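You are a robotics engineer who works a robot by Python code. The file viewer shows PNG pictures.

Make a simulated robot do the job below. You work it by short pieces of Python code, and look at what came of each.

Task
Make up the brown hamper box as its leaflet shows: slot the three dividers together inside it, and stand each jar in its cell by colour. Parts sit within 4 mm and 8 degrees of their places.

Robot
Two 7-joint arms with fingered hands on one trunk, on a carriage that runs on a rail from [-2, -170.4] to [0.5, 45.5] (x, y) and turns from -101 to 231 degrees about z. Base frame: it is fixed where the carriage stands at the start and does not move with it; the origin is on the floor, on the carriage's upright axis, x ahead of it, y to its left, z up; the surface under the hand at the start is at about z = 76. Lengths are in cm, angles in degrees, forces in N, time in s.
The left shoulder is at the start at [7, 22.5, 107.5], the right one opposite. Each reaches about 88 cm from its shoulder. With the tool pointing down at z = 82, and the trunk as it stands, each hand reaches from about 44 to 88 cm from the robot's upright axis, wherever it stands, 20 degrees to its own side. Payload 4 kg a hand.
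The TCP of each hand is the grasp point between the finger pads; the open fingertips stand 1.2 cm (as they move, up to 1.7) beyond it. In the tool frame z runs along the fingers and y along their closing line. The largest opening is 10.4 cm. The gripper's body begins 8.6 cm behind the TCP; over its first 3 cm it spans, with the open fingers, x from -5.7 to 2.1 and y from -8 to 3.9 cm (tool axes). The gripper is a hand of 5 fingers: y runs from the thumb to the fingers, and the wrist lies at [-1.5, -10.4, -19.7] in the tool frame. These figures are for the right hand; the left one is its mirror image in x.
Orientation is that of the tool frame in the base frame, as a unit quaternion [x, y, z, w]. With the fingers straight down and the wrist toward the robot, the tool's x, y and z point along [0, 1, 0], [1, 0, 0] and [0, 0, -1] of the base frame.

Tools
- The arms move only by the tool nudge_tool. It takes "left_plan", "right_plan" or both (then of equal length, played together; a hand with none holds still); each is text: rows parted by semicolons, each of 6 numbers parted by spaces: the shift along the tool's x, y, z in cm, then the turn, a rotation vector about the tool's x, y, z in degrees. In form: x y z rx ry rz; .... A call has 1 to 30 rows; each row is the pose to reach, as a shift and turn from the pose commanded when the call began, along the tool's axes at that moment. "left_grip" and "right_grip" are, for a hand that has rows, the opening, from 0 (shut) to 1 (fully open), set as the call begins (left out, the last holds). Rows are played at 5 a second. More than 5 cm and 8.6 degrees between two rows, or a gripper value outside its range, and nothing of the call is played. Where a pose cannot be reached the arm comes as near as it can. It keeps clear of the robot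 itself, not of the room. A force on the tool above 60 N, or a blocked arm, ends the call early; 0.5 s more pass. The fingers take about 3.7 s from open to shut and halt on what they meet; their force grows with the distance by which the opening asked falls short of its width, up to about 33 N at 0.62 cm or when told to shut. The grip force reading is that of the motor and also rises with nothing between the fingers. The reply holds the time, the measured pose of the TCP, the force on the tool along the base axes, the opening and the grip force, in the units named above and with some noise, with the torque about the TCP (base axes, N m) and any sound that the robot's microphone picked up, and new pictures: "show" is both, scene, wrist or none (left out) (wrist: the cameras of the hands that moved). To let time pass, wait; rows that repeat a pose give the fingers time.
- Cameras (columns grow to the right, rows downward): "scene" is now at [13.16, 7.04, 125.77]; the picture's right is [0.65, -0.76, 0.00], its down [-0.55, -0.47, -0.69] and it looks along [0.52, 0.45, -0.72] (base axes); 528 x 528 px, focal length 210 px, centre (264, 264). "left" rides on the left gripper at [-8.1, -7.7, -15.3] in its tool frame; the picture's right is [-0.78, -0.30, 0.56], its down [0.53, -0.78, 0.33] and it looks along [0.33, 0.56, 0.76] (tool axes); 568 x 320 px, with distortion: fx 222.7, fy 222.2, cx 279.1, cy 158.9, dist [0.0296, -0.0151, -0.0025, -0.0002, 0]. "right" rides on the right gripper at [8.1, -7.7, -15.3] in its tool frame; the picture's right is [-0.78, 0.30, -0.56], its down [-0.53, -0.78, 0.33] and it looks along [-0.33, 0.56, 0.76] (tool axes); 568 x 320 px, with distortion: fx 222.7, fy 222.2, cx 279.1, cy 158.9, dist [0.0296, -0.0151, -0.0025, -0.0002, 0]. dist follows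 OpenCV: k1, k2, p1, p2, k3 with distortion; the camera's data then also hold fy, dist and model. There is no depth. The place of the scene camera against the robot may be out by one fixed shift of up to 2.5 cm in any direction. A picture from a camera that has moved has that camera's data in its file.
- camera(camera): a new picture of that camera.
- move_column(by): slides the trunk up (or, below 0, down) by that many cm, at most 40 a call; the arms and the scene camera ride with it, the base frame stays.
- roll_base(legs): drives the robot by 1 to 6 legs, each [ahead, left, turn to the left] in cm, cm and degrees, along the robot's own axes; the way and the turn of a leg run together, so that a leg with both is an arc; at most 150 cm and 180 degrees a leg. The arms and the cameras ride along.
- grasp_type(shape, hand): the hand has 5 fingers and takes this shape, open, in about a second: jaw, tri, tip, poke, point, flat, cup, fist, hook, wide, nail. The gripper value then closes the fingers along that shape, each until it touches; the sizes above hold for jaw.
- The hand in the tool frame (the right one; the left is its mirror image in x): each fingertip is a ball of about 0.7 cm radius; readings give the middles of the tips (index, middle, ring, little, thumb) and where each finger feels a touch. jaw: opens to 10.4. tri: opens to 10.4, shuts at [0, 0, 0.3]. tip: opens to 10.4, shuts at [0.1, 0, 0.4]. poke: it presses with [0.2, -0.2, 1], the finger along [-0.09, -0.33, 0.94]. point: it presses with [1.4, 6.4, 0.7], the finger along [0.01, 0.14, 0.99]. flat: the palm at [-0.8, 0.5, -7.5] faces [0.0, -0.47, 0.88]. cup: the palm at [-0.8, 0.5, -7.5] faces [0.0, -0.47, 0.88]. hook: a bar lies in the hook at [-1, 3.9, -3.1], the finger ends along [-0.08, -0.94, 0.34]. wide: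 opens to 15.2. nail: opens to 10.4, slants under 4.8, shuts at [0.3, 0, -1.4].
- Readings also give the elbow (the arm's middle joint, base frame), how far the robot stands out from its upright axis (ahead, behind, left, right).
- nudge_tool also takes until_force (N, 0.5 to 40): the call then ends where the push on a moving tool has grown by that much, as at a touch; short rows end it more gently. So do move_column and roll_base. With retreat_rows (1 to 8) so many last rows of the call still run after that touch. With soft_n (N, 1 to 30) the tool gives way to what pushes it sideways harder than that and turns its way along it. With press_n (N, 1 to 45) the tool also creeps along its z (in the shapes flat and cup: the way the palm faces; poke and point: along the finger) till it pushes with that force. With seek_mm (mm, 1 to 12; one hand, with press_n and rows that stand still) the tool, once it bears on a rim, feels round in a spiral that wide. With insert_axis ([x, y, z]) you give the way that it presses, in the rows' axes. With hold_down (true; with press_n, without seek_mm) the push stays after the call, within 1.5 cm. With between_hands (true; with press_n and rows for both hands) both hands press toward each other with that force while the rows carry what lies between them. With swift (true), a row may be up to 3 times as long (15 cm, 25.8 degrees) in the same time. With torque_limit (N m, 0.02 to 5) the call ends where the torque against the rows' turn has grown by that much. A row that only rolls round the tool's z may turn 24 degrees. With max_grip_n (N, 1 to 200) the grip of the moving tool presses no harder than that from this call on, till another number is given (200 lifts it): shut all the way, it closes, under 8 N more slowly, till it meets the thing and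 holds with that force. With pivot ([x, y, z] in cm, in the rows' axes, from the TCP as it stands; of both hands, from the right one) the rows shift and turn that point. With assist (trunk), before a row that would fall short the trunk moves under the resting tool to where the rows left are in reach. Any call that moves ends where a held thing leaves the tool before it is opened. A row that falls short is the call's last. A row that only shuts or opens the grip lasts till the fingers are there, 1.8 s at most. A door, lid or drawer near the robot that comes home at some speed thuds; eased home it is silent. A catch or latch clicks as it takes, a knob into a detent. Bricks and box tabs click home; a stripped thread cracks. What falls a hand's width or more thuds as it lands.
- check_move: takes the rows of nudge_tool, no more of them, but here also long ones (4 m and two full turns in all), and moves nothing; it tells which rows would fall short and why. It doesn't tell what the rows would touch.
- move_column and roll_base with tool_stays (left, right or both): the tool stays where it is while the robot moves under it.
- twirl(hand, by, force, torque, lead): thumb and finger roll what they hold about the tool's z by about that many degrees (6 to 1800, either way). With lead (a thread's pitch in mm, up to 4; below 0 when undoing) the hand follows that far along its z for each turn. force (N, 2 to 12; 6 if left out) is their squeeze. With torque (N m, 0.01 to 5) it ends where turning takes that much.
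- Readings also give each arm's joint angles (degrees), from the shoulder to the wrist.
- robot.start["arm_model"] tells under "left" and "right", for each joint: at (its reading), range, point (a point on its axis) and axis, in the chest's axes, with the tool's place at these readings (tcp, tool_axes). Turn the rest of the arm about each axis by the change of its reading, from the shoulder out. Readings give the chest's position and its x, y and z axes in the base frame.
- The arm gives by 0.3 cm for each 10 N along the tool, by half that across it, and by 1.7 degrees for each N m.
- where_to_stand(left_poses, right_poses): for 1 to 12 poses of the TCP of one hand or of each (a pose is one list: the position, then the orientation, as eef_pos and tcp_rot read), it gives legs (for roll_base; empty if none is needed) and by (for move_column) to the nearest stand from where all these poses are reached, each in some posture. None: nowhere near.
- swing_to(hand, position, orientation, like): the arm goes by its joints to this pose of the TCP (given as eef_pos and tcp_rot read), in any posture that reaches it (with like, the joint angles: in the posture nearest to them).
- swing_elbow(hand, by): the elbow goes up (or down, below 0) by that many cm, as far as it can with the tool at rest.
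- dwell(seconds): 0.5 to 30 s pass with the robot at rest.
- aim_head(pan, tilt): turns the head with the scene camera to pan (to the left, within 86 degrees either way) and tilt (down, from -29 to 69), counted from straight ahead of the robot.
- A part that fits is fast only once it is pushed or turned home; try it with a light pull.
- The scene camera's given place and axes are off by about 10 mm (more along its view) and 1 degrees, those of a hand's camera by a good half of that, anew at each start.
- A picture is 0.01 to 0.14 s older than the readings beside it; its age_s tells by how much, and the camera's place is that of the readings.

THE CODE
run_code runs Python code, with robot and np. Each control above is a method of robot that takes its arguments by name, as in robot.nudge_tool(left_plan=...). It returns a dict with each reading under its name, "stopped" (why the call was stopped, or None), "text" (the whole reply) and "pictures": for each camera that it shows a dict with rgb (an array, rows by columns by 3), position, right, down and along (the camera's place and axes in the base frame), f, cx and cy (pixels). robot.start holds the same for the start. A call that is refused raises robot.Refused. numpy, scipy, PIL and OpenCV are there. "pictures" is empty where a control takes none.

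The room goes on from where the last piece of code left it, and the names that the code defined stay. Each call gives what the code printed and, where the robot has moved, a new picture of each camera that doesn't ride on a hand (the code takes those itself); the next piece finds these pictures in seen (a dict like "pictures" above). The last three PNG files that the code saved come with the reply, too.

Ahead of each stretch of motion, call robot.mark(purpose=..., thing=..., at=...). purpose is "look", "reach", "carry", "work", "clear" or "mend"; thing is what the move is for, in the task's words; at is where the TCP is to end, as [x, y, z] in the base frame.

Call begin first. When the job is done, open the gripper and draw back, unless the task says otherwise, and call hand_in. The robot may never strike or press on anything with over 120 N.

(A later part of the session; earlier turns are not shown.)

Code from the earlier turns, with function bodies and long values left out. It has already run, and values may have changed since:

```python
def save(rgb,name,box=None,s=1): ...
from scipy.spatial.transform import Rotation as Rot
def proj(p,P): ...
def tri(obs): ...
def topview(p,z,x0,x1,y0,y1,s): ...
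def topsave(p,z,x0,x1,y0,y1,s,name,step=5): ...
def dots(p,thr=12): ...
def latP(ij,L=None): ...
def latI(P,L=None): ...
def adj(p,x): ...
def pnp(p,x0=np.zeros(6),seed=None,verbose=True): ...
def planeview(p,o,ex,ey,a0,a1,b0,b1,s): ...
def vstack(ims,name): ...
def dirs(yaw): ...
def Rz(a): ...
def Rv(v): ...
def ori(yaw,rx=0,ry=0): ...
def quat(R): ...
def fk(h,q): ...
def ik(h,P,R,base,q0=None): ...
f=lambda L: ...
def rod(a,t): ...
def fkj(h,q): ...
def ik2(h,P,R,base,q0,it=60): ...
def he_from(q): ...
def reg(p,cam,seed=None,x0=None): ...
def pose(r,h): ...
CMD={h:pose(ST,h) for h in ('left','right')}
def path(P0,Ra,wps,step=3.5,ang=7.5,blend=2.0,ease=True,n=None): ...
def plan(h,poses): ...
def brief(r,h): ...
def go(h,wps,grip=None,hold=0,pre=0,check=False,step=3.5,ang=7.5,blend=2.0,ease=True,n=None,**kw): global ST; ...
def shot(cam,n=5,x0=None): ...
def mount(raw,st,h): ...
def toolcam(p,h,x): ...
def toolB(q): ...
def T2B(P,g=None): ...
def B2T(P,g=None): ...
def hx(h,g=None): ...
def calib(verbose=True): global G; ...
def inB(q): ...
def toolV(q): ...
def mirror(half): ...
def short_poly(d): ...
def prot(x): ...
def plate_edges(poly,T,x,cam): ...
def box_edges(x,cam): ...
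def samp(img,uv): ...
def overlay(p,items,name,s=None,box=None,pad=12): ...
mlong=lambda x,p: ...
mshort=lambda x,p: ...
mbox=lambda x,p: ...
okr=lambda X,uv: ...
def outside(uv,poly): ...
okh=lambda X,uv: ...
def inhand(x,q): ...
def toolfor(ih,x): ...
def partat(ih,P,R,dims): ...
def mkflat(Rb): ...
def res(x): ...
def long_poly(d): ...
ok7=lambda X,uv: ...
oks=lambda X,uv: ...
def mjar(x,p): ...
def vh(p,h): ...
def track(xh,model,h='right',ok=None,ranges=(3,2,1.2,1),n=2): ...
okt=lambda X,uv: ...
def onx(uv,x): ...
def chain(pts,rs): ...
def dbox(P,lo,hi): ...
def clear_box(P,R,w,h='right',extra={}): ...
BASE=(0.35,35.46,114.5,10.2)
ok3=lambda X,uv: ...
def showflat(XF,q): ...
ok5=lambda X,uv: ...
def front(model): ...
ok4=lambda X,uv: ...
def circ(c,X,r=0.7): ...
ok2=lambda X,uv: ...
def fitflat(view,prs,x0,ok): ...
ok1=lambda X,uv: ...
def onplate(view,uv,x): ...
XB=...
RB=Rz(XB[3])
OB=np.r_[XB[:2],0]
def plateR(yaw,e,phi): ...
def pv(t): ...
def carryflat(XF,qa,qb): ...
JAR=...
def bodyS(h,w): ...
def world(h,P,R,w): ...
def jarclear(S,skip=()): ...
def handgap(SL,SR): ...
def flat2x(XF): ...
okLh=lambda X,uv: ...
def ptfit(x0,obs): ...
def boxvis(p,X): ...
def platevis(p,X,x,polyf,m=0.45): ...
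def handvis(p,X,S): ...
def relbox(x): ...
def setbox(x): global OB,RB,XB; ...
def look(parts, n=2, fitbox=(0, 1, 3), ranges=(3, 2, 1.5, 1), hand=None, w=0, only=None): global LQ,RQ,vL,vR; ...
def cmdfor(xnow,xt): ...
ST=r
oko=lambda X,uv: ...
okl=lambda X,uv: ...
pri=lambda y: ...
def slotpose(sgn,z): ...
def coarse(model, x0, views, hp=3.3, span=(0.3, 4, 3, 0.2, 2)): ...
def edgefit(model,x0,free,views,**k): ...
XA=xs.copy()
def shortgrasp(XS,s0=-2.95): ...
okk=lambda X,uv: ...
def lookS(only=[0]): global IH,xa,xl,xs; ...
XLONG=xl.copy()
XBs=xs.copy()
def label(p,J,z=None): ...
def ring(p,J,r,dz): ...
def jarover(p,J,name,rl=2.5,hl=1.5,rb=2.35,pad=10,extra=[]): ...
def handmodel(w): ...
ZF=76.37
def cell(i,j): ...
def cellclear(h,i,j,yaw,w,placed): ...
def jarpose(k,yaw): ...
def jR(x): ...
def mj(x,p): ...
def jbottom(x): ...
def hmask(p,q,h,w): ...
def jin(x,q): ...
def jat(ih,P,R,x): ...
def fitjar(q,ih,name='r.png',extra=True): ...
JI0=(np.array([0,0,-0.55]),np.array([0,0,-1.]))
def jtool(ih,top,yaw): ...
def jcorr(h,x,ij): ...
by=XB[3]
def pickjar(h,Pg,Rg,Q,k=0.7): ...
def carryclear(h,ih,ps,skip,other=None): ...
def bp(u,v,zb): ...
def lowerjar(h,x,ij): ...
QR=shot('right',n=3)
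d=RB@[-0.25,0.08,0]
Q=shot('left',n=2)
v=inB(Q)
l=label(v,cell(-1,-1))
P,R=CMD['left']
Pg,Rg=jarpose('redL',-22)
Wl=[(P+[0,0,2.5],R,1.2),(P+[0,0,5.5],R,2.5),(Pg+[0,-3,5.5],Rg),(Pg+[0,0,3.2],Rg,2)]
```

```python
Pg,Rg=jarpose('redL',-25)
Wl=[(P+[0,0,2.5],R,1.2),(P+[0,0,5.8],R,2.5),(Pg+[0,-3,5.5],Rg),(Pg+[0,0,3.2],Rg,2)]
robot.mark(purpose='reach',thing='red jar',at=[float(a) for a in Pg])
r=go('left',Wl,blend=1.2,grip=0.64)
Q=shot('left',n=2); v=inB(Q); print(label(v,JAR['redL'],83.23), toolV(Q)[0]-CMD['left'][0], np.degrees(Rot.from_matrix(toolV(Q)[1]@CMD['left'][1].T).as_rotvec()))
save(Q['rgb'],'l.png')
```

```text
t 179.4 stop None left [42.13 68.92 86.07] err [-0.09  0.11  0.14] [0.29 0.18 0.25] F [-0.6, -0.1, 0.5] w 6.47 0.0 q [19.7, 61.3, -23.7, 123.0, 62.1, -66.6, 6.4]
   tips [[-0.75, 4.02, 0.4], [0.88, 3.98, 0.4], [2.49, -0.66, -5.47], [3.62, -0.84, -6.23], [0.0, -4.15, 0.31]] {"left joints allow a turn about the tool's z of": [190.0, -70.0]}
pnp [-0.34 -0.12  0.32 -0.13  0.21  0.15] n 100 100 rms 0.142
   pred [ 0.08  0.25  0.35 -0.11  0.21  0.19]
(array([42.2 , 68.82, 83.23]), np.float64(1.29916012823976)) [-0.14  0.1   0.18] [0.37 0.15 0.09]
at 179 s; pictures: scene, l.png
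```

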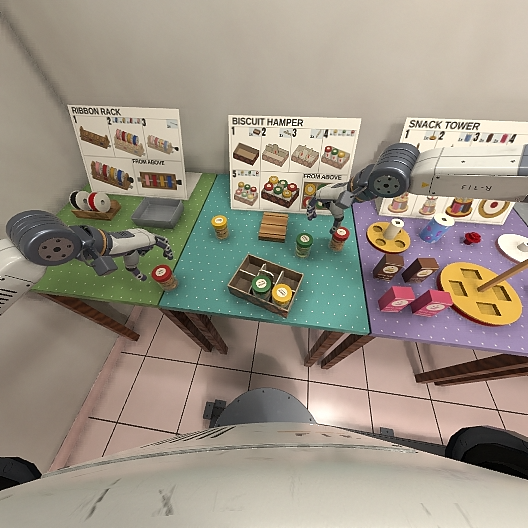

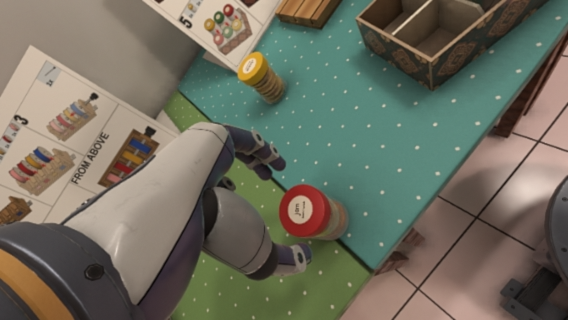

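```python
r=pickjar('left',Pg,Rg,Q)
Q=shot('left',n=2); xj,JIL=fitjar(Q,JI0,name='l.png',extra=False)
yw=by-5
P,R=CMD['left']
Ph,Rh=jtool(JIL,cell(-1,1)+[0,0,81.7-ZF],yw)
Wl=[(P+[0,0,1.5],R,0.8),(P+[0,-3,6.5],R,3),(jtool(JIL,bp(-3.3,8.0,83.8),yw)[0],Rh,3),(jtool(JIL,bp(-2.95,6.0,82.8),yw)[0],Rh,1.5),(Ph+[0.05,-0.2,-0.15],Rh,1.0)]
carryclear('left',JIL,path(P,R,Wl,blend=1.5),['redL'])
go('left',Wl,blend=1.5,check=True)
```

```text
t 181.3 stop None left [42.22 68.87 82.64] err [-0.1   0.13  0.09] [0.35 0.09 0.25] F [-0.1, -0.6, 0.3] w 6.47 0.1 q [16.6, 59.8, -25.5, 120.8, 58.6, -62.7, 5.0]
   tips [[-0.75, 4.02, 0.4], [0.88, 3.98, 0.4], [2.49, -0.66, -5.47], [3.62, -0.84, -6.23], [0.0, -4.15, 0.31]] {"left joints allow a turn about the tool's z of": [190.0, -80.0]}
t 183.3 stop None left [42.28 68.88 82.56] err [-0.04  0.14  0.01] [0.35 0.09 0.25] F [-1.6, -0.4, 0.1] w 3.66 33.1 q [16.7, 59.8, -25.5, 120.8, 58.6, -62.8, 5.1]
   tips [[-0.84, 2.79, 0.38], [1.06, 2.82, 0.32], [2.39, -0.72, -6.36], [3.61, -0.66, -6.73], [0.01, -2.91, 0.25]] {'left_mean force': [0.09, 0.06, -0.05], 'left_touch': [[-0.68, 2.39, 0.45], [0.91, 2.3, 0.29], None, None, [-0.03, -2.47, 0.26]], 'right_mean force': [-0.09, 0.13, -0.02], "left joints allow a turn about the tool's z of": [190.0, -80.0]}
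pnp [-0.23 -0.09  0.29 -0.15  0.24  0.15] n 99 99 rms 0.14
   pred [-0.34 -0.12  0.32 -0.13  0.21  0.15]
in hand [-0.04  0.16 -0.59] [-0.66 -0.45] top [-10.8   26.35  83.34] bottom [-10.77  26.47  76.12] toolV-cmd [-0.14  0.08  0.19]
[-10.58  26.4   76.3 ] tab 24.00 box 15.56 yelF 18.48 hand-tab 22.81 hand-jar 15.61 gap 37.62
[-10.56  26.33  77.14] tab 23.93 box 15.49 yelF 18.44 hand-tab 22.78 hand-jar 15.75 gap 37.46
[-10.33  25.63  78.74] tab 23.20 box 14.77 yelF 18.12 hand-tab 22.22 hand-jar 15.84 gap 36.63
[-9.87 24.26 81.03] tab 21.77 box 13.35 yelF 17.52 hand-tab 21.11 hand-jar 15.92 gap 35.19
[-9.13 22.3  82.41] tab 19.68 box 11.35 yelF 16.73 hand-tab 19.32 hand-jar 15.62 gap 33.22
[-8.09 19.74 82.76] tab 16.93 box 8.73 grnN 15.51 hand-tab 16.79 hand-jar 15.00 gap 30.6
[-7.02 17.13 82.99] tab 14.11 box 6.13 grnN 12.72 hand-tab 14.23 hand-jar 14.00 gap 27.82
[-5.96 14.51 83.22] tab 11.28 box 3.84 grnN 9.93 hand-tab 11.73 hand-jar 11.71 gap 25.05
[-4.89 11.89 83.46] tab 8.46 box 2.51 grnN 7.15 hand-tab 9.28 hand-jar 9.66 gap 22.29
[-3.86  9.33 83.65] tab 5.71 box 2.65 grnN 4.49 hand-tab 7.08 hand-jar 8.01 gap 19.63
[-3.22  7.41 83.44] tab 3.72 box 2.44 grnN 2.53 hand-tab 5.47 hand-jar 6.80 gap 17.8
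[-2.99  6.28 82.81] tab 2.64 box 1.81 grnN 1.38 hand-tab 4.23 hand-jar 5.75 gap 16.98
[-2.85  5.71 81.99] tab 2.08 box 0.99 grnN 0.81 hand-tab 3.24 hand-jar 4.84 gap 16.79
[-2.79  5.56 81.55] tab 1.92 box 0.55 grnN 0.66 hand-tab 2.81 hand-jar 4.42 gap 16.83
14 every row is in reach
left fingertips at the last pose, as now bent (base frame): [[45.5, 44.7, 87.9], [46.1, 46.5, 87.9], [43.6, 49.2, 94.5], [44.1, 50.3, 95.0], [40.6, 47.8, 88.0]]
at 183 s; pictures: scene, l.png
```

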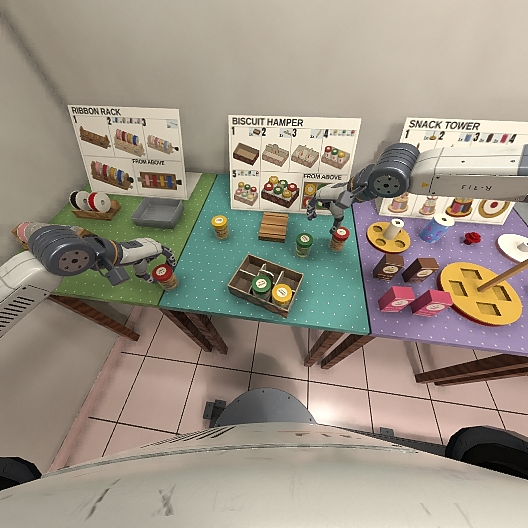

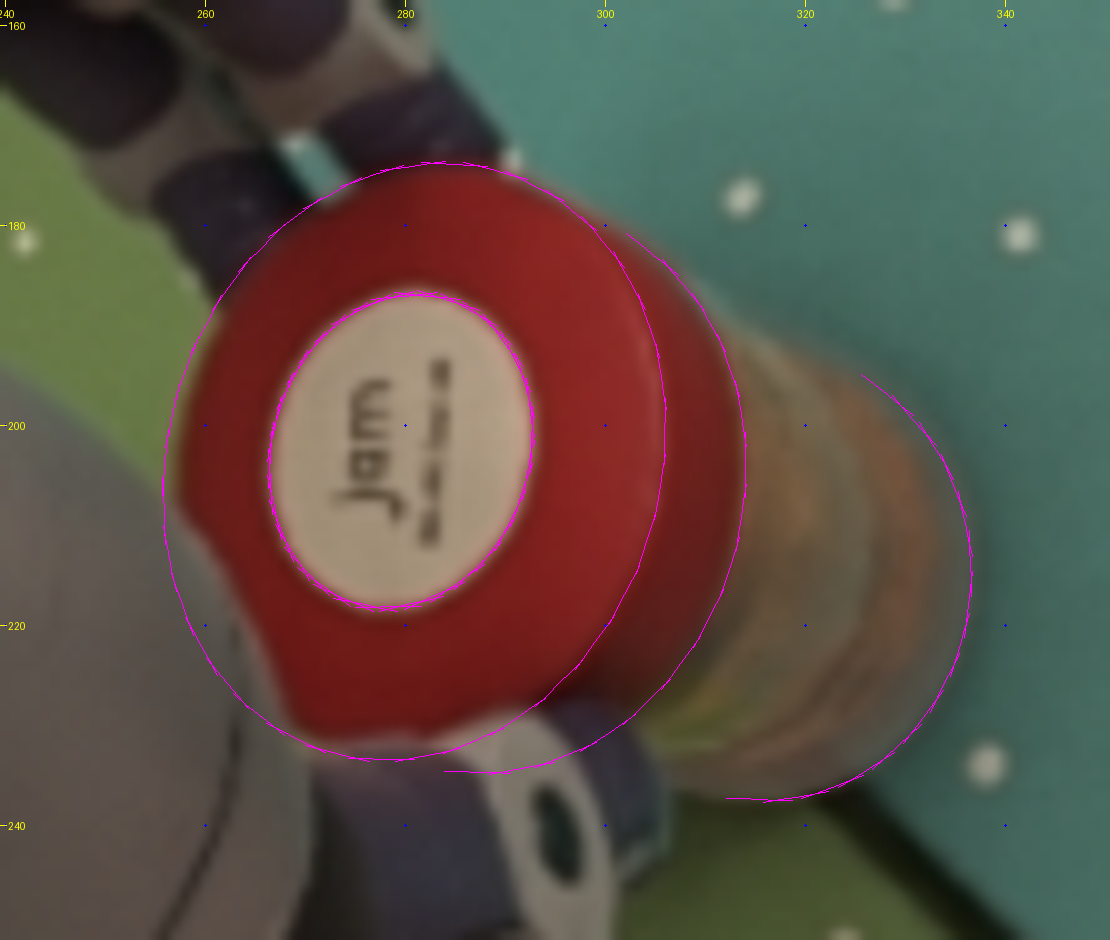

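```python
def jcorr(h,x,ij):
    b=CMD[h][1]@[0.06 if h=='left' else -0.06,0.055,0.11]
    c=cell(*ij); mid=(x[:3]*0.6+jbottom(x)*0.4)+b; d=c-mid; d[2]=0
    return d, c[2]-x[2]-b[2]
Wl[-1]=(Ph+[0.0,-0.1,-0.1],Rh,1.0)
robot.mark(purpose='carry',thing='red jar',at=[float(a) for a in cell(-1,1)-[0,0,0.55]])
r=go('left',Wl,blend=1.5)
Q=shot('left',n=2); xj,JIL=fitjar(Q,JIL,name='l.png'); print(RB.T@jcorr('left',xj,(-1,1))[0])
v=inB(Q)
for k in ('grnN','yelN'):
    l=label(v,JAR[k]); print(k, None if l is None else RB.T@(l[0]-JAR[k]))
```

```text
t 186.5 stop None left [43.07 46.74 88.26] err [-0.16  0.09  0.03] [ 0.02 -0.26 -0.17] F [0.9, -0.6, -1.3] w 3.58 32.6 q [39.2, 27.4, -49.0, 128.5, 34.9, -92.9, 34.0]
   tips [[-0.84, 2.79, 0.38], [0.98, 2.81, 0.43], [2.49, -0.36, -6.48], [3.68, -0.56, -7.1], [0.01, -2.91, 0.25]] {'left_touch': [[-0.81, 2.42, 0.39], [0.85, 2.3, 0.44], None, None, [-0.03, -2.43, 0.28]], "left joints allow a turn about the tool's z of": [220.0, -40.0]}
pnp [-0.05  0.24  0.33 -0.15  0.24  0.17] n 96 96 rms 0.151
   pred [-0.22 -0.09  0.3  -0.16  0.24  0.15]
in hand [-0.04  0.13 -0.64] [ 0.68 -1.07] top [-3.08  5.72 89.02] bottom [-2.99  5.55 81.8 ] toolV-cmd [-0.14  0.14  0.15]
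[0.09 0.02 0.  ]
grnN [0.04 0.03 0.  ]
yelN [-0.1  -0.01  0.  ]
at 186 s; pictures: scene, l.png
```

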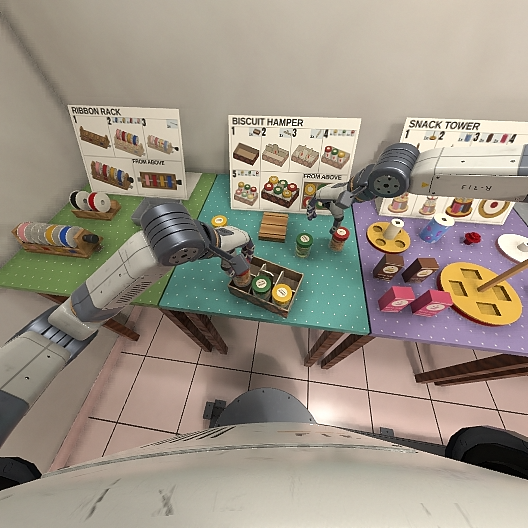

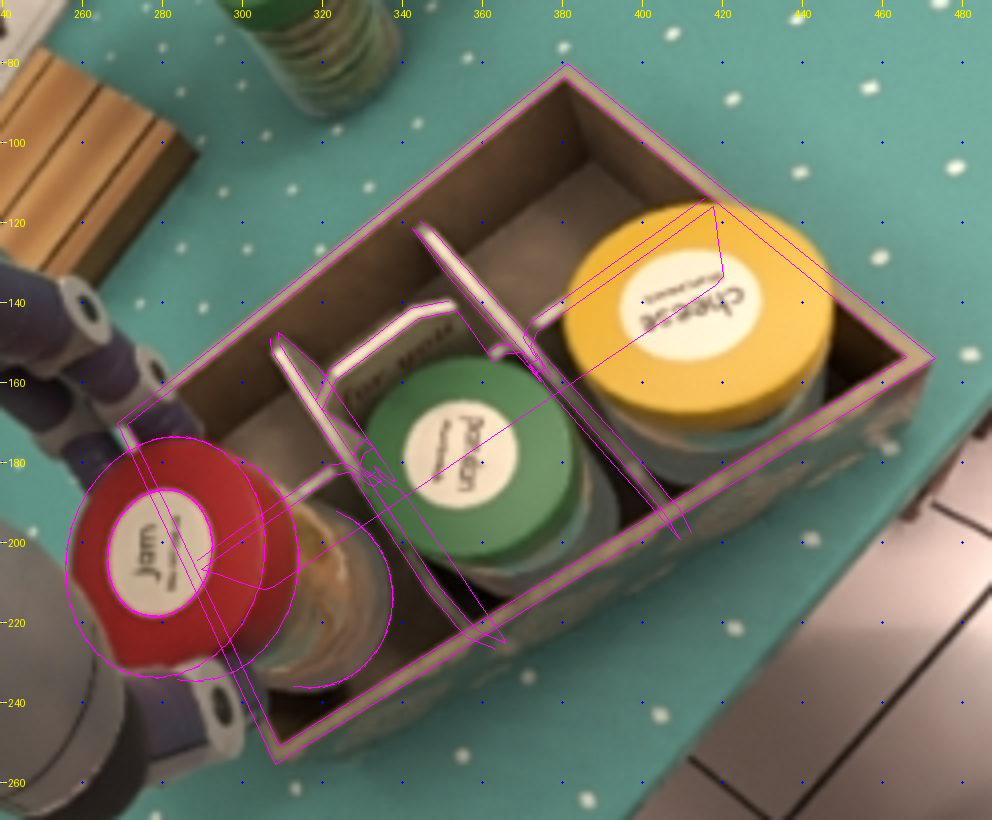

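```python
def lowerjar(h,x,ij,duv=None):
    d,dz=jcorr(h,x,ij)
    if duv is not None: d=RB@[duv[0],duv[1],0]
    P,R=CMD[h]
    r=go(h,[(P+d+[0,0,-0.25],R,0.3),(P+d+[0,0,dz+0.5],R,0.5),(P+d+[0,0,dz-0.25],R,0.2)],blend=0.2,until_force=3)
    Q=shot(h,n=2); v=inB(Q); l=label(v,cell(*ij)); print('off',None if l is None else (RB.T@(l[0]-cell(*ij)),l[1]),'sunk',P[2]-CMD[h][0][2],'of',-dz)
    return Q
Q=lowerjar('left',xj,(-1,1),(0.0,0.07))
xj,JIL=fitjar(Q,JIL,name='l.png')
```

```text
t 189.9 stop stopped in row 15 (left hand): the force on the tool changed by as much as was asked; the commanded pose now lies on the row's line, as far along as the tool got left [43.37 46.87 83.04] err [0.12 0.15 0.38] [ 0.08 -0.35 -0.17] F [0.6, 0.7, -0.3] w 3.52 32.9 q [33.4, 29.3, -51.9, 125.4, 29.4, -84.8, 32.3]
   tips [[-0.84, 2.79, 0.38], [0.74, 2.8, 0.34], [2.49, -0.36, -6.48], [3.68, -0.56, -7.1], [0.01, -2.91, 0.25]] {'left_touch': [[-0.82, 2.36, 0.36], [0.69, 2.4, 0.36], None, None, [-0.03, -2.42, 0.26]], "left joints allow a turn about the tool's z of": [220.0, -40.0], 'stopped in row 15 (left hand)': "the force on the tool changed by as much as was asked; the commanded pose now lies on the row's line, as far along as the tool got"}
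pnp [-0.14  0.14  0.26 -0.17  0.25  0.13] n 69 70 rms 0.182
   pred [-0.05  0.24  0.33 -0.15  0.24  0.17]
off (array([0.03, 0.11, 0.  ]), np.float64(1.2976686737301437)) sunk 5.189478795752962 of 5.317280655294142
in hand [-0.08  0.12 -0.63] [ 0.46 -1.6 ] top [-2.99  5.76 83.81] bottom [-2.83  5.62 76.59] toolV-cmd [-0.16 -0.04  0.14]
at 190 s; pictures: scene, l.png
```

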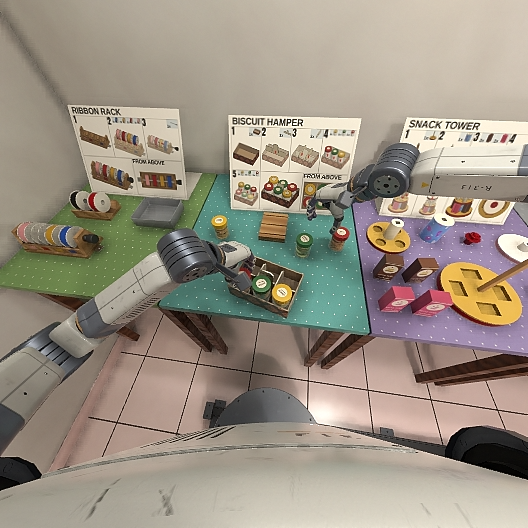

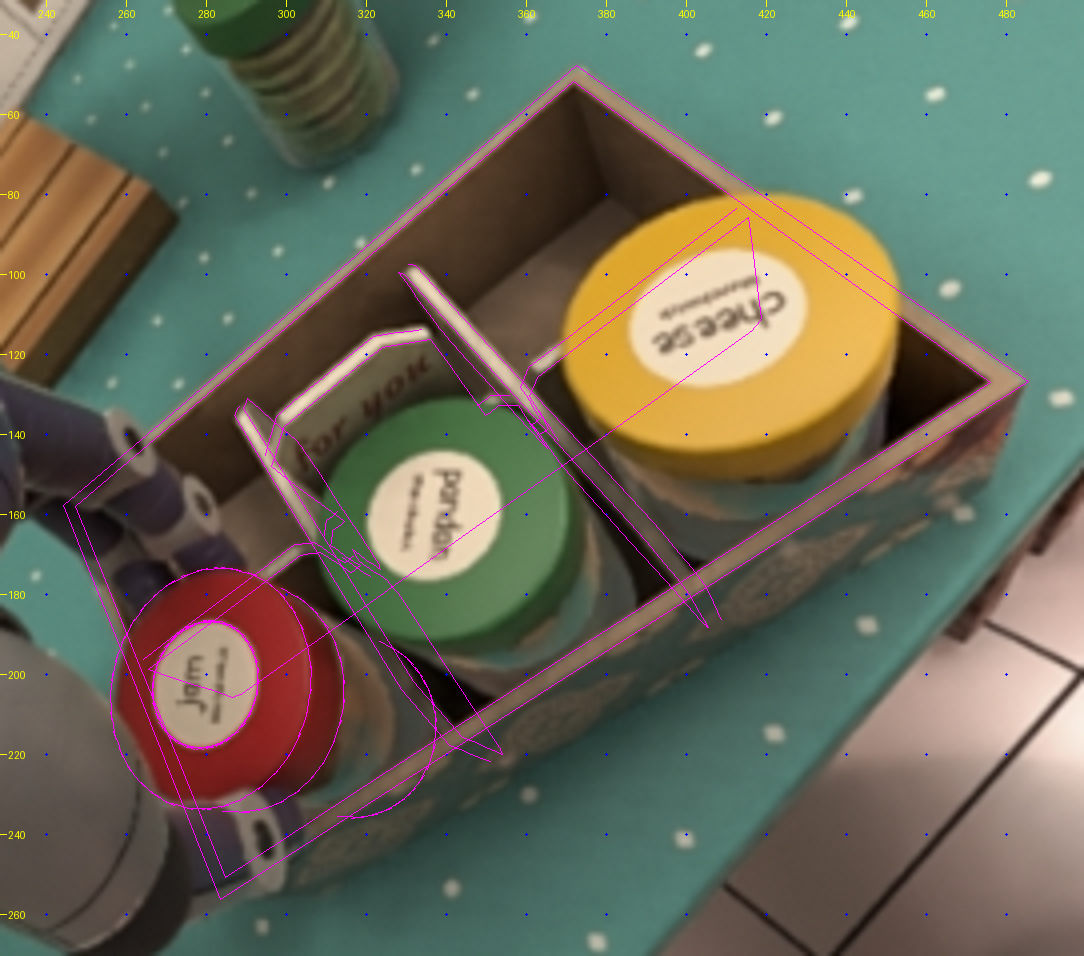

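```python
JAR['redL']=cell(-1,1)
P,R=CMD['left']
robot.mark(purpose='clear',thing='red jar',at=[float(a) for a in P+[0,0,4]])
r=go('left',[(P,R)],grip=0.57,hold=1)
PgL,RgL=jarpose('yelF',-52)
Wl=[(P+[0,0,2.5],R,1.2),(P+[0,0,5.0],R,2.5),(PgL+[-2,-1,4.6],RgL),(PgL+[0,0,3.2],RgL,2)]
for p in path(P,R,Wl,blend=1.2):
    S=world('left',*p,6.8); Sb=(S[:,:3]-OB)@RB
    print(p[0], min(jarclear(S).values()), (dbox(Sb,(-0.17,-2.02,70),(0.17,2.02,85.25))-S[:,3]).min().round(2), S[:,0].max().round(1))
go('left',Wl+[(PgL,RgL)],blend=1.2,check=True)
SL=world('left',PgL+[0,0,3.2],RgL,6.8)
print([handgap(SL,world('right',cell(1,0)+[0,0,z],ori(by+78),5.9)) for z in (-0.5,6)])
for y_ in (65,70,75,80,85,90): print(y_,cellclear('right',1,0,y_,5.9,[(-1,0),(-1,-1),(-1,1)]),cellclear('right',1,0,y_,4.5,[(-1,0),(-1,-1),(-1,1)]), ik2('right',cell(1,0)+[0,0,5],ori(by+y_),BASE,ST['right_joint angles'])[:3])
```

```text
t 191.5 stop None left [43.37 46.85 83.03] err [ 0.   -0.02 -0.01] [-0.06  0.1  -0.  ] F [0.3, 0.5, 0.1] w 5.9 0.0 q [33.4, 29.3, -51.9, 125.4, 29.4, -84.8, 32.3]
   tips [[-0.9, 3.72, 0.38], [0.97, 3.6, 0.36], [2.5, -0.79, -5.67], [3.51, -0.82, -6.21], [0.07, -3.84, 0.25]] {'left_mean force': [-0.06, -0.22, -0.06], 'right_mean force': [0.07, 0.13, -0.01], "left joints allow a turn about the tool's z of": [220.0, -40.0]}
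[43.37 46.87 83.6 ] 0.97 2.14 48.7
[43.37 46.87 84.72] 1.12 2.14 48.7
[43.37 46.87 86.26] 2.12 2.21 48.7
[44.21 47.34 87.79] 3.44 3.53 49.5
[46.8 48.8 87.9] 3.67 5.94 52.0
[49.66 50.4  87.79] 5.04 8.71 54.6
[52.51 52.   87.68] 7.6 11.56 57.3
[55.36 53.6  87.57] 5.96 14.45 60.3
[58.22 55.2  87.45] 4.17 17.35 63.3
[60.87 56.67 87.22] 3.23 20.07 66.0
[62.62 57.58 86.43] 2.5 21.9 67.8
[63.33 57.94 85.93] 2.21 22.43 68.5
13 every row is in reach
left fingertips at the last pose, as now bent (base frame): [[64.7, 54.5, 82.3], [66.1, 55.6, 82.3], [64.6, 60.1, 88.5], [65.5, 60.8, 89.0], [60.8, 61.0, 82.5]]
[(16.57, 17.17, 17.42), (14.46, 14.46, 15.42)]
65 1.12 0.94 (array([  85.29,   40.89,  -96.84,  124.16, -129.11,   60.59, -122.88]), np.float64(4.914539593176158e-14), np.float64(19.844014868948918))
70 1.42 1.22 (array([  86.09,   41.74,  -97.57,  123.24, -126.02,   56.7 , -129.34]), np.float64(3.116805348236258e-14), np.float64(20.75615679833092))
75 1.71 1.49 (array([  87.83,   42.29,  -99.39,  122.16, -122.26,   52.47, -135.82]), np.float64(3.073991127516058e-14), np.float64(21.84489299322597))
80 1.99 1.75 (array([  90.41,   42.48, -102.2 ,  120.9 , -117.78,   47.98, -142.51]), np.float64(3.714008366792701e-14), np.float64(23.09767749765784))
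85 2.12 1.71 (array([  93.51,   42.27, -105.68,  119.5 , -112.46,   43.43, -149.77]), np.float64(2.6114279423992177e-14), np.float64(22.23283772088206))
90 1.83 1.44 (array([  96.24,   41.81, -108.83,  117.96, -106.18,   39.51, -158.16]), np.float64(2.0034927981717622e-14), np.float64(13.835473849008423))
at 191 s; pictures: scene
```

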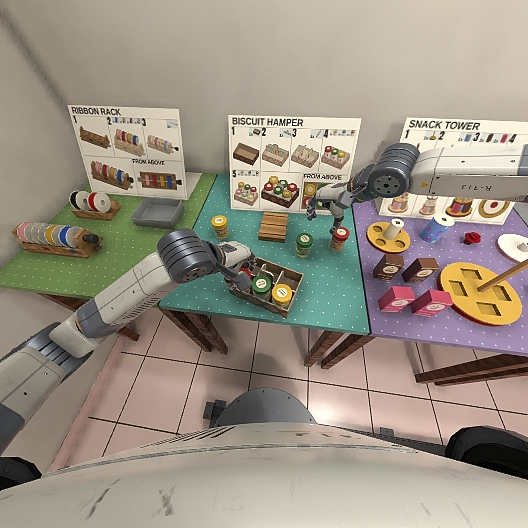

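```python
p=seen['scene']
def bpj(p,u,v,z):
    d=np.array(p['along'])+(u-p['cx'])/p['f']*np.array(p['right'])+(v-p['cy'])/p['f']*np.array(p['down']); o=np.array(p['position']); return o+d*(z-o[2])/d[2]
for uv in ((230,208),(296,212),(220,221)): print(bpj(p,*uv,76 if uv[0]!=220 else 83.2))
```

```text
[81.22 59.94 76.  ]
[82.16 33.17 76.  ]
[65.66 58.89 83.2 ]
at 191 s; pictures: none, as the robot has not moved
```

```python
robot.mark(purpose='reach',thing='yellow jar',at=[float(a) for a in PgL])
r=go('left',Wl,blend=1.2,grip=0.64)
Pg,Rg=jarpose('grnF',42)
robot.mark(purpose='reach',thing='green jar',at=[float(a) for a in Pg])
Wr=[(Pg+[0,0,3.2],Rg,2)]
go('right',Wr+[(Pg,Rg)],check=True)
```

```text
t 194.3 stop None left [63.3  57.95 85.88] err [-0.03  0.01 -0.05] [0.03 0.62 0.07] F [-0.2, 0.2, 0.5] w 6.49 0.0 q [56.5, 23.3, -43.3, 70.8, 69.5, -74.6, -33.2]
   tips [[-0.9, 3.93, 0.43], [0.77, 4.03, 0.42], [2.41, -0.61, -5.61], [3.51, -0.82, -6.21], [0.02, -4.18, 0.3]] {"left joints allow a turn about the tool's z of": [50.0, -130.0]}
5 every row is in reach
right fingertips at the last pose, as now bent (base frame): [[60.4, 33.5, 82.2], [61.6, 32.2, 82.2], [59.5, 28.0, 88.2], [60.2, 27.0, 88.8], [55.5, 27.8, 82.4]]
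at 194 s; pictures: scene
```

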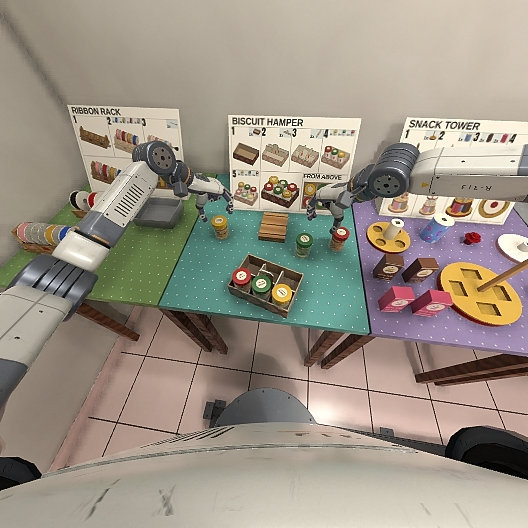

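```python
r=go('right',Wr,grip=0.65)
Q=shot('right',n=2); v=inB(Q); l=label(v,JAR['grnF']); e=toolV(Q)[0]-CMD['right'][0]; print(l,e)
if l is not None and np.linalg.norm(l[0]-JAR['grnF'])<0.15 and np.linalg.norm(e)<0.5:
    r=pickjar('right',Pg,Rg,Q)
    Q=shot('right',n=2); xj,JI=fitjar(Q,JI0,extra=False)
    yw=by+78
    P,R=CMD['right']
    Ph,Rh=jtool(JI,bp(2.94+0.3,-0.03,81.8),yw)
    Wr=[(P+[0,0,1.5],R,0.8),(P+[-1,0.8,6.0],R,2.5),(jtool(JI,bp(5.0,-0.8,83.2),yw)[0],Rh,2.5),(Ph,Rh,1.0)]
    carryclear('right',JI,path(P,R,Wr,blend=1.2),['grnF'])
    go('right',Wr,blend=1.2,check=True)
```

```text
t 195.5 stop None right [58.25 30.37 85.89] err [-0.31  0.06 -0.04] [ 0.04  0.36 -0.01] F [-0.1, 0.0, -0.3] w 6.68 0.0 q [97.2, 48.2, -115.2, 107.9, -116.9, 38.8, -137.2]
   tips [[0.98, 4.14, 0.41], [-0.82, 4.15, 0.47], [-2.47, -0.76, -5.63], [-3.71, -0.89, -6.16], [0.03, -4.07, 0.25]] {"right joints allow a turn about the tool's z of": [330.0, -10.0]}
pnp [-1.2   0.56 -0.04  0.08 -0.25  1.33] n 91 91 rms 0.17
   pred [-1.06  0.82  0.07 -0.   -0.25  1.44]
(array([58.56, 30.32, 83.24]), np.float64(1.2852295545292245)) [-0.11  0.05  0.1 ]
t 197.4 stop None right [58.31 30.24 82.44] err [-0.33 -0.04 -0.19] [ 0.08  0.47 -0.16] F [0.5, 0.2, -0.2] w 6.68 0.0 q [92.5, 47.4, -115.4, 106.0, -122.3, 36.4, -134.7]
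   tips [[0.98, 4.14, 0.41], [-0.82, 4.15, 0.47], [-2.47, -0.76, -5.63], [-3.71, -0.89, -6.16], [0.03, -4.07, 0.25]] {"right joints allow a turn about the tool's z of": [330.0, -10.0]}
t 199.5 stop None right [58.31 30.23 82.43] err [-0.33 -0.05 -0.2 ] [ 0.08  0.47 -0.16] F [-0.5, -0.8, -0.8] w 3.57 33.1 q [92.5, 47.4, -115.4, 106.0, -122.3, 36.5, -134.6]
   tips [[0.92, 2.72, 0.41], [-0.79, 2.76, 0.34], [-2.47, -0.8, -6.28], [-3.79, -0.71, -6.82], [0.05, -2.98, 0.21]] {'left_mean force': [0.12, 0.04, 0.02], 'right_mean force': [-0.07, -0.01, -0.07], 'right_touch': [[0.67, 2.34, 0.38], [-0.7, 2.45, 0.39], None, None, [-0.03, -2.48, 0.29]], "right joints allow a turn about the tool's z of": [330.0, -10.0]}
pnp [-1.01  0.56 -0.05  0.08 -0.26  1.34] n 69 69 rms 0.176
   pred [-1.2   0.56 -0.04  0.08 -0.25  1.33]
in hand [ 0.02 -0.05 -0.83] [ 0.42 -0.46] top [16.49 -5.16 83.32] bottom [16.52 -5.15 76.1 ] toolV-cmd [-0.22 -0.02 -0.14]
[16.76 -5.06 76.62] tab 14.32 box 8.14 redR 6.69 hand-tab 13.52 hand-jar 7.21 gap 18.38
[16.75 -5.05 77.43] tab 14.31 box 8.14 redR 6.71 hand-tab 14.22 hand-jar 7.66 gap 18.32
[16.42 -4.93 79.04] tab 13.97 box 7.82 redR 7.01 hand-tab 14.83 hand-jar 8.25 gap 18.06
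[15.74 -4.68 81.27] tab 13.28 box 7.17 redR 7.63 hand-tab 14.43 hand-jar 9.59 gap 17.82
[14.16 -4.1  82.36] tab 11.65 box 5.75 redR 9.12 hand-tab 13.11 hand-jar 11.42 gap 17.3
[11.89 -3.28 82.57] tab 9.31 box 3.67 yelN 10.07 hand-tab 11.04 hand-jar 11.48 gap 16.62
[ 9.62 -2.47 82.78] tab 6.97 box 2.06 grnN 7.83 hand-tab 9.04 hand-jar 9.75 gap 16.06
[ 7.35 -1.65 82.99] tab 4.70 box 1.99 grnN 5.45 hand-tab 7.15 hand-jar 8.22 gap 15.73
[ 5.33 -0.91 83.07] tab 2.68 box 2.07 grnN 3.35 hand-tab 5.57 hand-jar 7.02 gap 15.58
[ 4.31 -0.5  82.65] tab 1.66 box 1.65 grnN 2.3 hand-tab 4.50 hand-jar 6.16 gap 15.13
[ 3.6  -0.19 82.08] tab 0.95 box 1.08 grnN 1.57 hand-tab 3.54 hand-jar 5.37 gap 14.92
[ 3.24 -0.03 81.8 ] tab 0.59 box 0.80 grnN 1.21 hand-tab 3.06 hand-jar 4.99 gap 14.84
12 every row is in reach
right fingertips at the last pose, as now bent (base frame): [[47.8, 42.1, 87.8], [49.3, 41.2, 87.8], [49.1, 37.5, 94.5], [50.2, 36.8, 95.0], [45.7, 36.8, 87.9]]
at 200 s; pictures: scene, r.png
```

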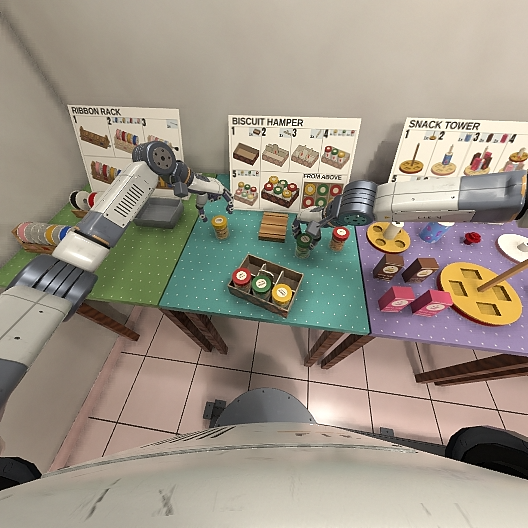

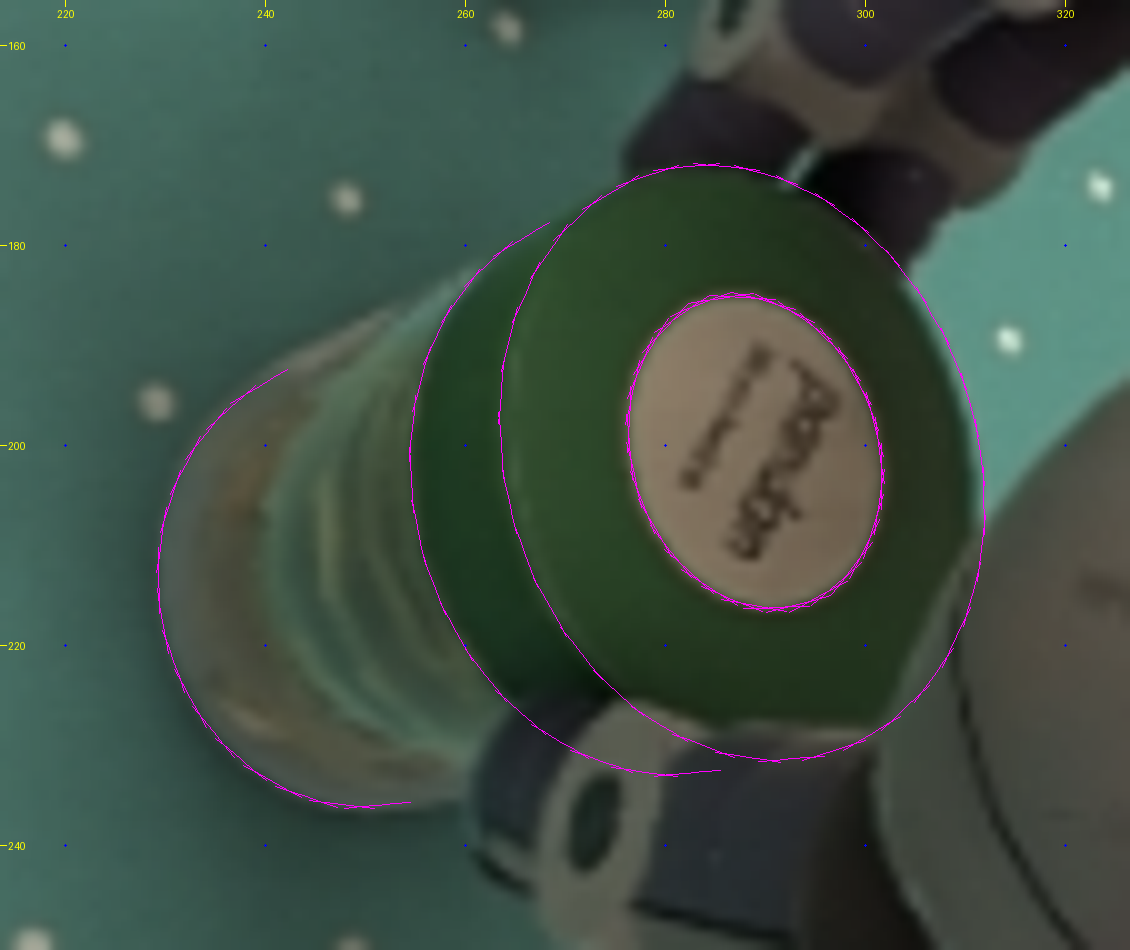

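```python
robot.mark(purpose='carry',thing='green jar',at=[float(a) for a in cell(1,0)-[0,0,0.75]])
r=go('right',Wr,blend=1.2)
Q=shot('right',n=2); xj,JI=fitjar(Q,JI); print(RB.T@jcorr('right',xj,(1,0))[0])
QL=shot('left',n=3); vL=inB(QL)
overlay(vL,[(mj,xj),(mshort,XBs),(mlong,XLONG),(mshort,XA),(mbox,XB)],'l.png',pad=15)
for k in ('grnN','yelN','redL'):
    l=label(inB(Q),JAR[k]); print(k, None if l is None else RB.T@(l[0]-JAR[k]))
```

```text
t 202.3 stop None right [47.19 39.44 88.17] err [-0.24  0.14 -0.02] [ 0.04  0.63 -0.03] F [-0.5, 0.0, -0.5] w 3.57 33.0 q [99.1, 39.7, -113.1, 120.3, -118.0, 41.7, -135.0]
   tips [[0.92, 2.72, 0.41], [-0.79, 2.76, 0.34], [-2.46, -0.48, -6.52], [-3.71, -0.55, -7.12], [0.05, -2.98, 0.21]] {'right_touch': [[0.68, 2.32, 0.39], [-0.63, 2.4, 0.38], None, None, [-0.02, -2.43, 0.34]], "right joints allow a turn about the tool's z of": [330.0, -10.0]}
pnp [-0.98  0.23 -0.03  0.16 -0.26  1.42] n 87 87 rms 0.224
   pred [-1.13  0.23 -0.04  0.17 -0.23  1.34]
in hand [ 0.01 -0.05 -0.83] [ 0.06 -0.29] top [ 3.19 -0.01 89.05] bottom [ 3.07 -0.04 81.83] toolV-cmd [-0.06  0.04  0.03]
[-0.27 -0.04  0.  ]
pnp [-0.52  0.07  0.29 -0.    0.33  0.14] n 94 94 rms 0.163
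   pred [-0.06  0.19  0.26 -0.03  0.3   0.13]
grnN [0.05 0.04 0.  ]
yelN [-0.08 -0.    0.  ]
redL [0.   0.07 0.  ]
at 202 s; pictures: scene, r.png, l.png
```

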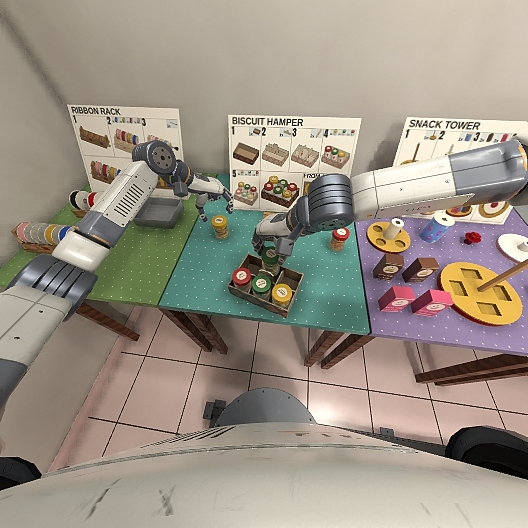

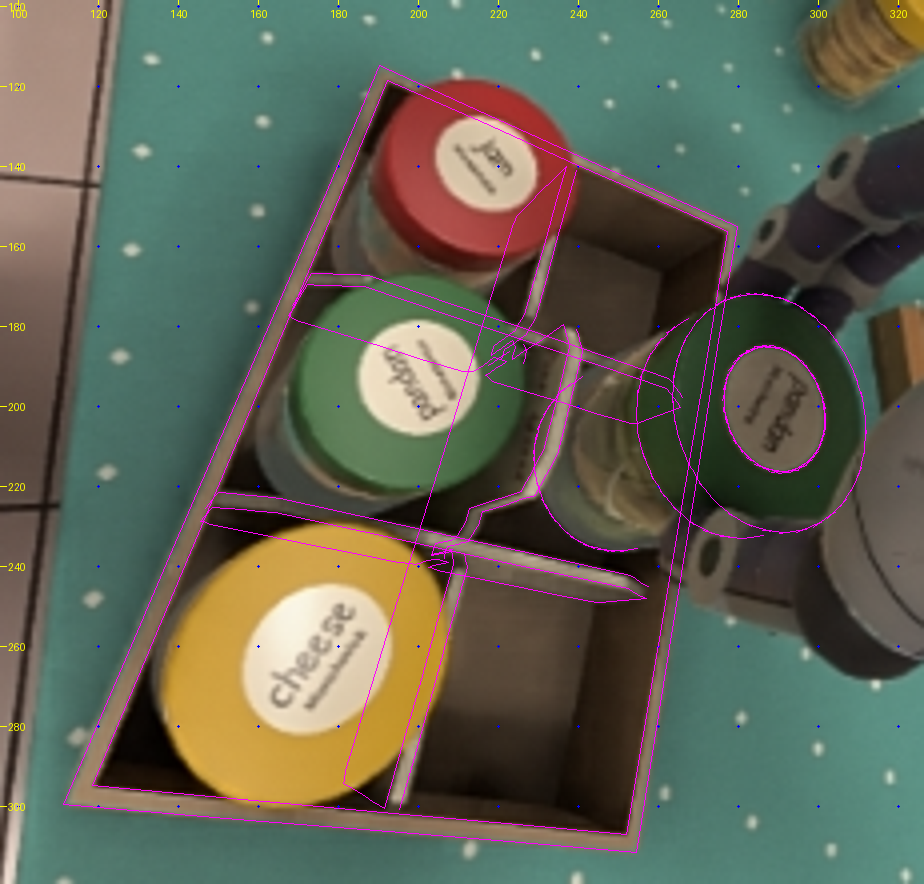

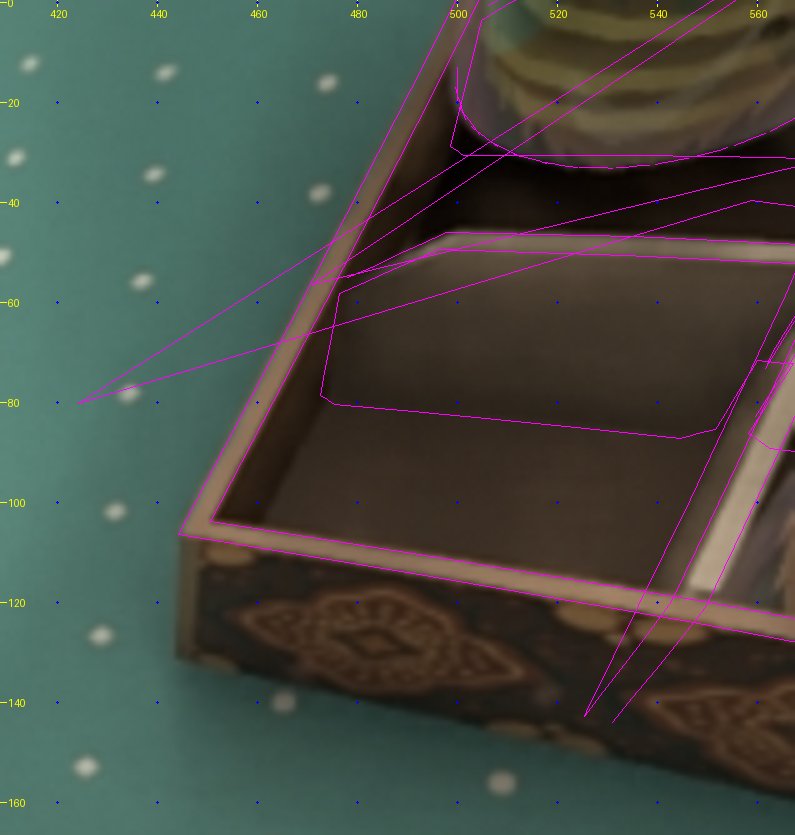

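```python
Q=lowerjar('right',xj,(1,0),(-0.22,0.03))
xj,JI=fitjar(Q,JI)
```

```text
t 206.2 stop stopped in row 16 (right hand): the force on the tool changed by as much as was asked; the commanded pose now lies on the row's line, as far along as the tool got right [47.01 39.33 82.91] err [-0.22 -0.06  0.32] [ 0.04  0.63 -0.03] F [-0.7, -0.1, 0.5] w 3.57 33.2 q [91.3, 38.7, -114.1, 117.9, -128.0, 40.0, -131.5]
   tips [[0.92, 2.72, 0.41], [-0.79, 2.76, 0.34], [-2.46, -0.48, -6.52], [-3.71, -0.55, -7.12], [0.05, -2.98, 0.21]] {'right_touch': [[0.66, 2.23, 0.34], [-0.67, 2.35, 0.42], None, None, [0.06, -2.47, 0.33]], "right joints allow a turn about the tool's z of": [330.0, -20.0], 'stopped in row 16 (right hand)': "the force on the tool changed by as much as was asked; the commanded pose now lies on the row's line, as far along as the tool got"}
pnp [-1.07  0.14  0.05  0.04 -0.29  1.26] n 81 82 rms 0.233
   pred [-0.98  0.22 -0.03  0.16 -0.26  1.42]
off (array([0.06, 0.04, 0.  ]), np.float64(1.2867919993855943)) sunk 5.283721204366088 of 5.34911363484472
in hand [ 0.02 -0.05 -0.83] [ 0.77 -1.21] top [ 2.9  -0.04 83.73] bottom [ 2.9   0.03 76.51] toolV-cmd [ 0.09  0.06 -0.01]
at 206 s; pictures: scene, r.png
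```

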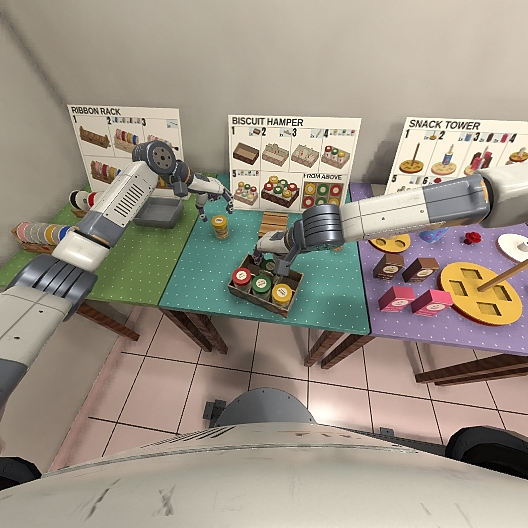

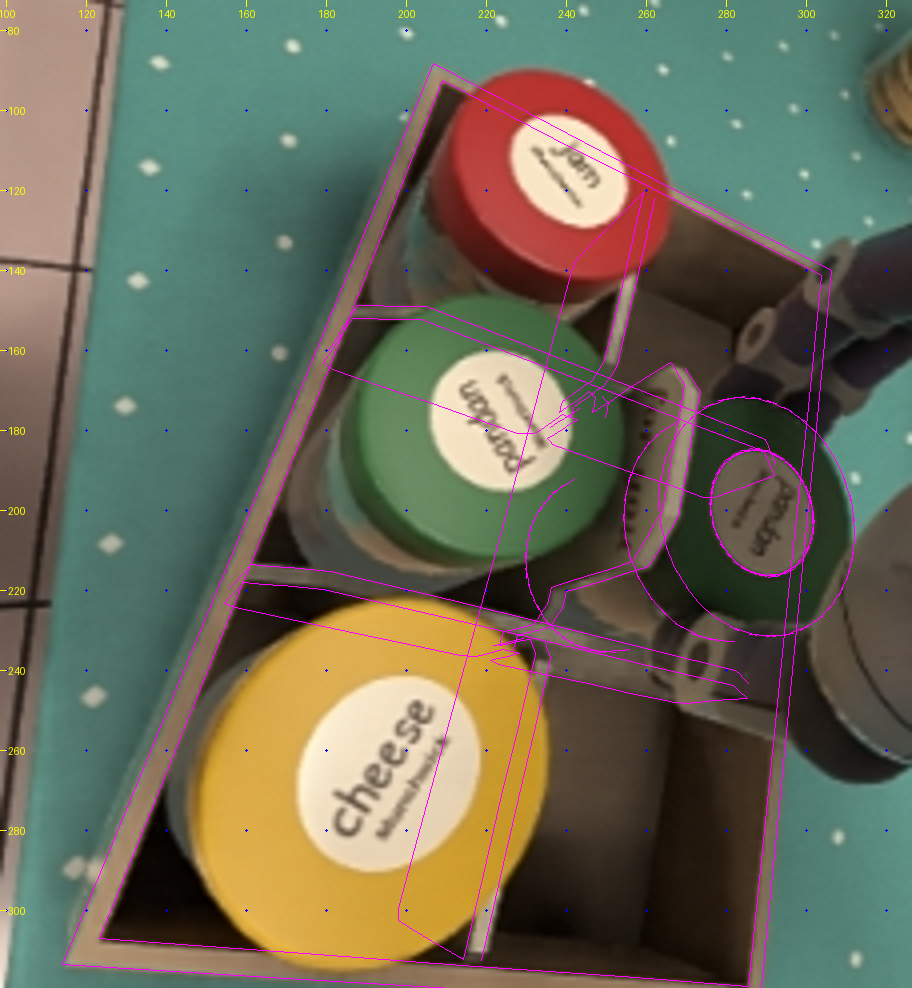

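```python
JAR['grnF']=cell(1,0)
P,R=CMD['right']
robot.mark(purpose='clear',thing='green jar',at=[float(a) for a in P+[0,0,4]])
r=go('right',[(P,R)],grip=0.57,hold=1)
PgR,RgR=jarpose('redR',20)
Wr=[(P+[0,0,2.5],R,1.2),(P+[0,0,5.0],R,2.5),(PgR+[-1.5,2,4.6],RgR),(PgR+[0,0,3.2],RgR,2)]
for p in path(P,R,Wr,blend=1.2):
    S=world('right',*p,6.8); Sb=(S[:,:3]-OB)@RB
    print(p[0], min(jarclear(S).values()), (dbox(Sb,(-0.17,-2.02,70),(0.17,2.02,85.25))-S[:,3]).min().round(2), S[:,0].max().round(1))
go('right',Wr+[(PgR,RgR)],blend=1.2,check=True)
SR=world('right',PgR+[0,0,3.2],RgR,6.8)
print([handgap(world('left',cell(1,1)+[0,0,z],ori(by-37),5.9),SR) for z in (-0.5,6)])
pl=[(-1,0),(-1,-1),(-1,1),(1,0)]
for y_ in range(-60,-24,3): print(y_,[cellclear('left',1,1,y_,w,pl) for w in (4.3,5.0,5.3,5.6)],[cellclear('right',1,-1,-y_,w,pl) for w in (4.3,5.0,5.3,5.6)])
```

```text
t 207.7 stop None right [47.03 39.35 82.89] err [ 0.02  0.02 -0.02] [-0.  0. -0.] F [-0.6, 0.0, 0.3] w 6.02 0.0 q [91.3, 38.7, -114.1, 117.7, -127.8, 39.8, -131.7]
   tips [[0.96, 3.66, 0.42], [-0.82, 3.69, 0.38], [-2.41, -0.73, -5.73], [-3.64, -0.82, -6.18], [-0.03, -3.78, 0.29]] {'left_mean force': [-0.1, 0.28, 0.09], 'right_mean force': [-0.06, -0.04, -0.01], "right joints allow a turn about the tool's z of": [330.0, -20.0]}
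[47.01 39.33 83.46] 0.99 2.08 52.4
[47.01 39.33 84.57] 1.07 2.09 52.4
[47.01 39.33 86.05] 1.92 2.15 52.4
[47.53 38.66 87.62] 3.13 3.42 52.9
[49.28 36.41 87.82] 3.42 5.75 54.6
[51.25 33.86 87.73] 4.84 8.41 56.5
[53.22 31.32 87.65] 7.48 11.14 58.3
[55.19 28.77 87.57] 9.43 13.89 60.1
[57.16 26.23 87.49] 6.42 16.67 62.3
[59.14 23.68 87.41] 4.11 19.14 64.4
[60.89 21.4  87.15] 3.07 20.17 66.3
[62.01 19.92 86.38] 2.41 20.68 67.4
[62.5  19.28 85.93] 2.21 20.91 67.9
13 every row is in reach
right fingertips at the last pose, as now bent (base frame): [[65.7, 21.5, 82.3], [66.2, 19.9, 82.3], [62.6, 16.9, 88.4], [62.9, 15.7, 88.9], [58.9, 18.1, 82.4]]
[(17.47, 17.76, 17.47), (14.8, 15.79, 14.8)]
-60 [-0.74, -0.74, -0.74, -0.74] [-0.74, -0.74, -0.74, -0.74]
-57 [-0.72, -0.74, -0.74, -0.74] [-0.72, -0.74, -0.74, -0.74]
-54 [-0.57, -0.66, -0.7, -0.72] [-0.57, -0.66, -0.7, -0.72]
-51 [-0.4, -0.47, -0.49, -0.5] [-0.4, -0.47, -0.49, -0.5]
-48 [-0.23, -0.27, -0.28, -0.29] [-0.23, -0.27, -0.28, -0.29]
-45 [-0.04, -0.07, -0.07, -0.07] [-0.04, -0.07, -0.07, -0.07]
-42 [0.14, 0.14, 0.15, 0.16] [0.14, 0.14, 0.15, 0.16]
-39 [0.33, 0.35, 0.37, 0.38] [0.33, 0.35, 0.37, 0.38]
-36 [0.45, 0.37, 0.33, 0.3] [0.45, 0.37, 0.33, 0.3]
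-33 [0.29, 0.19, 0.14, 0.11] [0.29, 0.19, 0.14, 0.11]
-30 [0.15, 0.02, -0.03, -0.08] [0.15, 0.02, -0.03, -0.08]
-27 [0.01, -0.14, -0.21, -0.26] [0.01, -0.14, -0.21, -0.26]
at 208 s; pictures: scene
```

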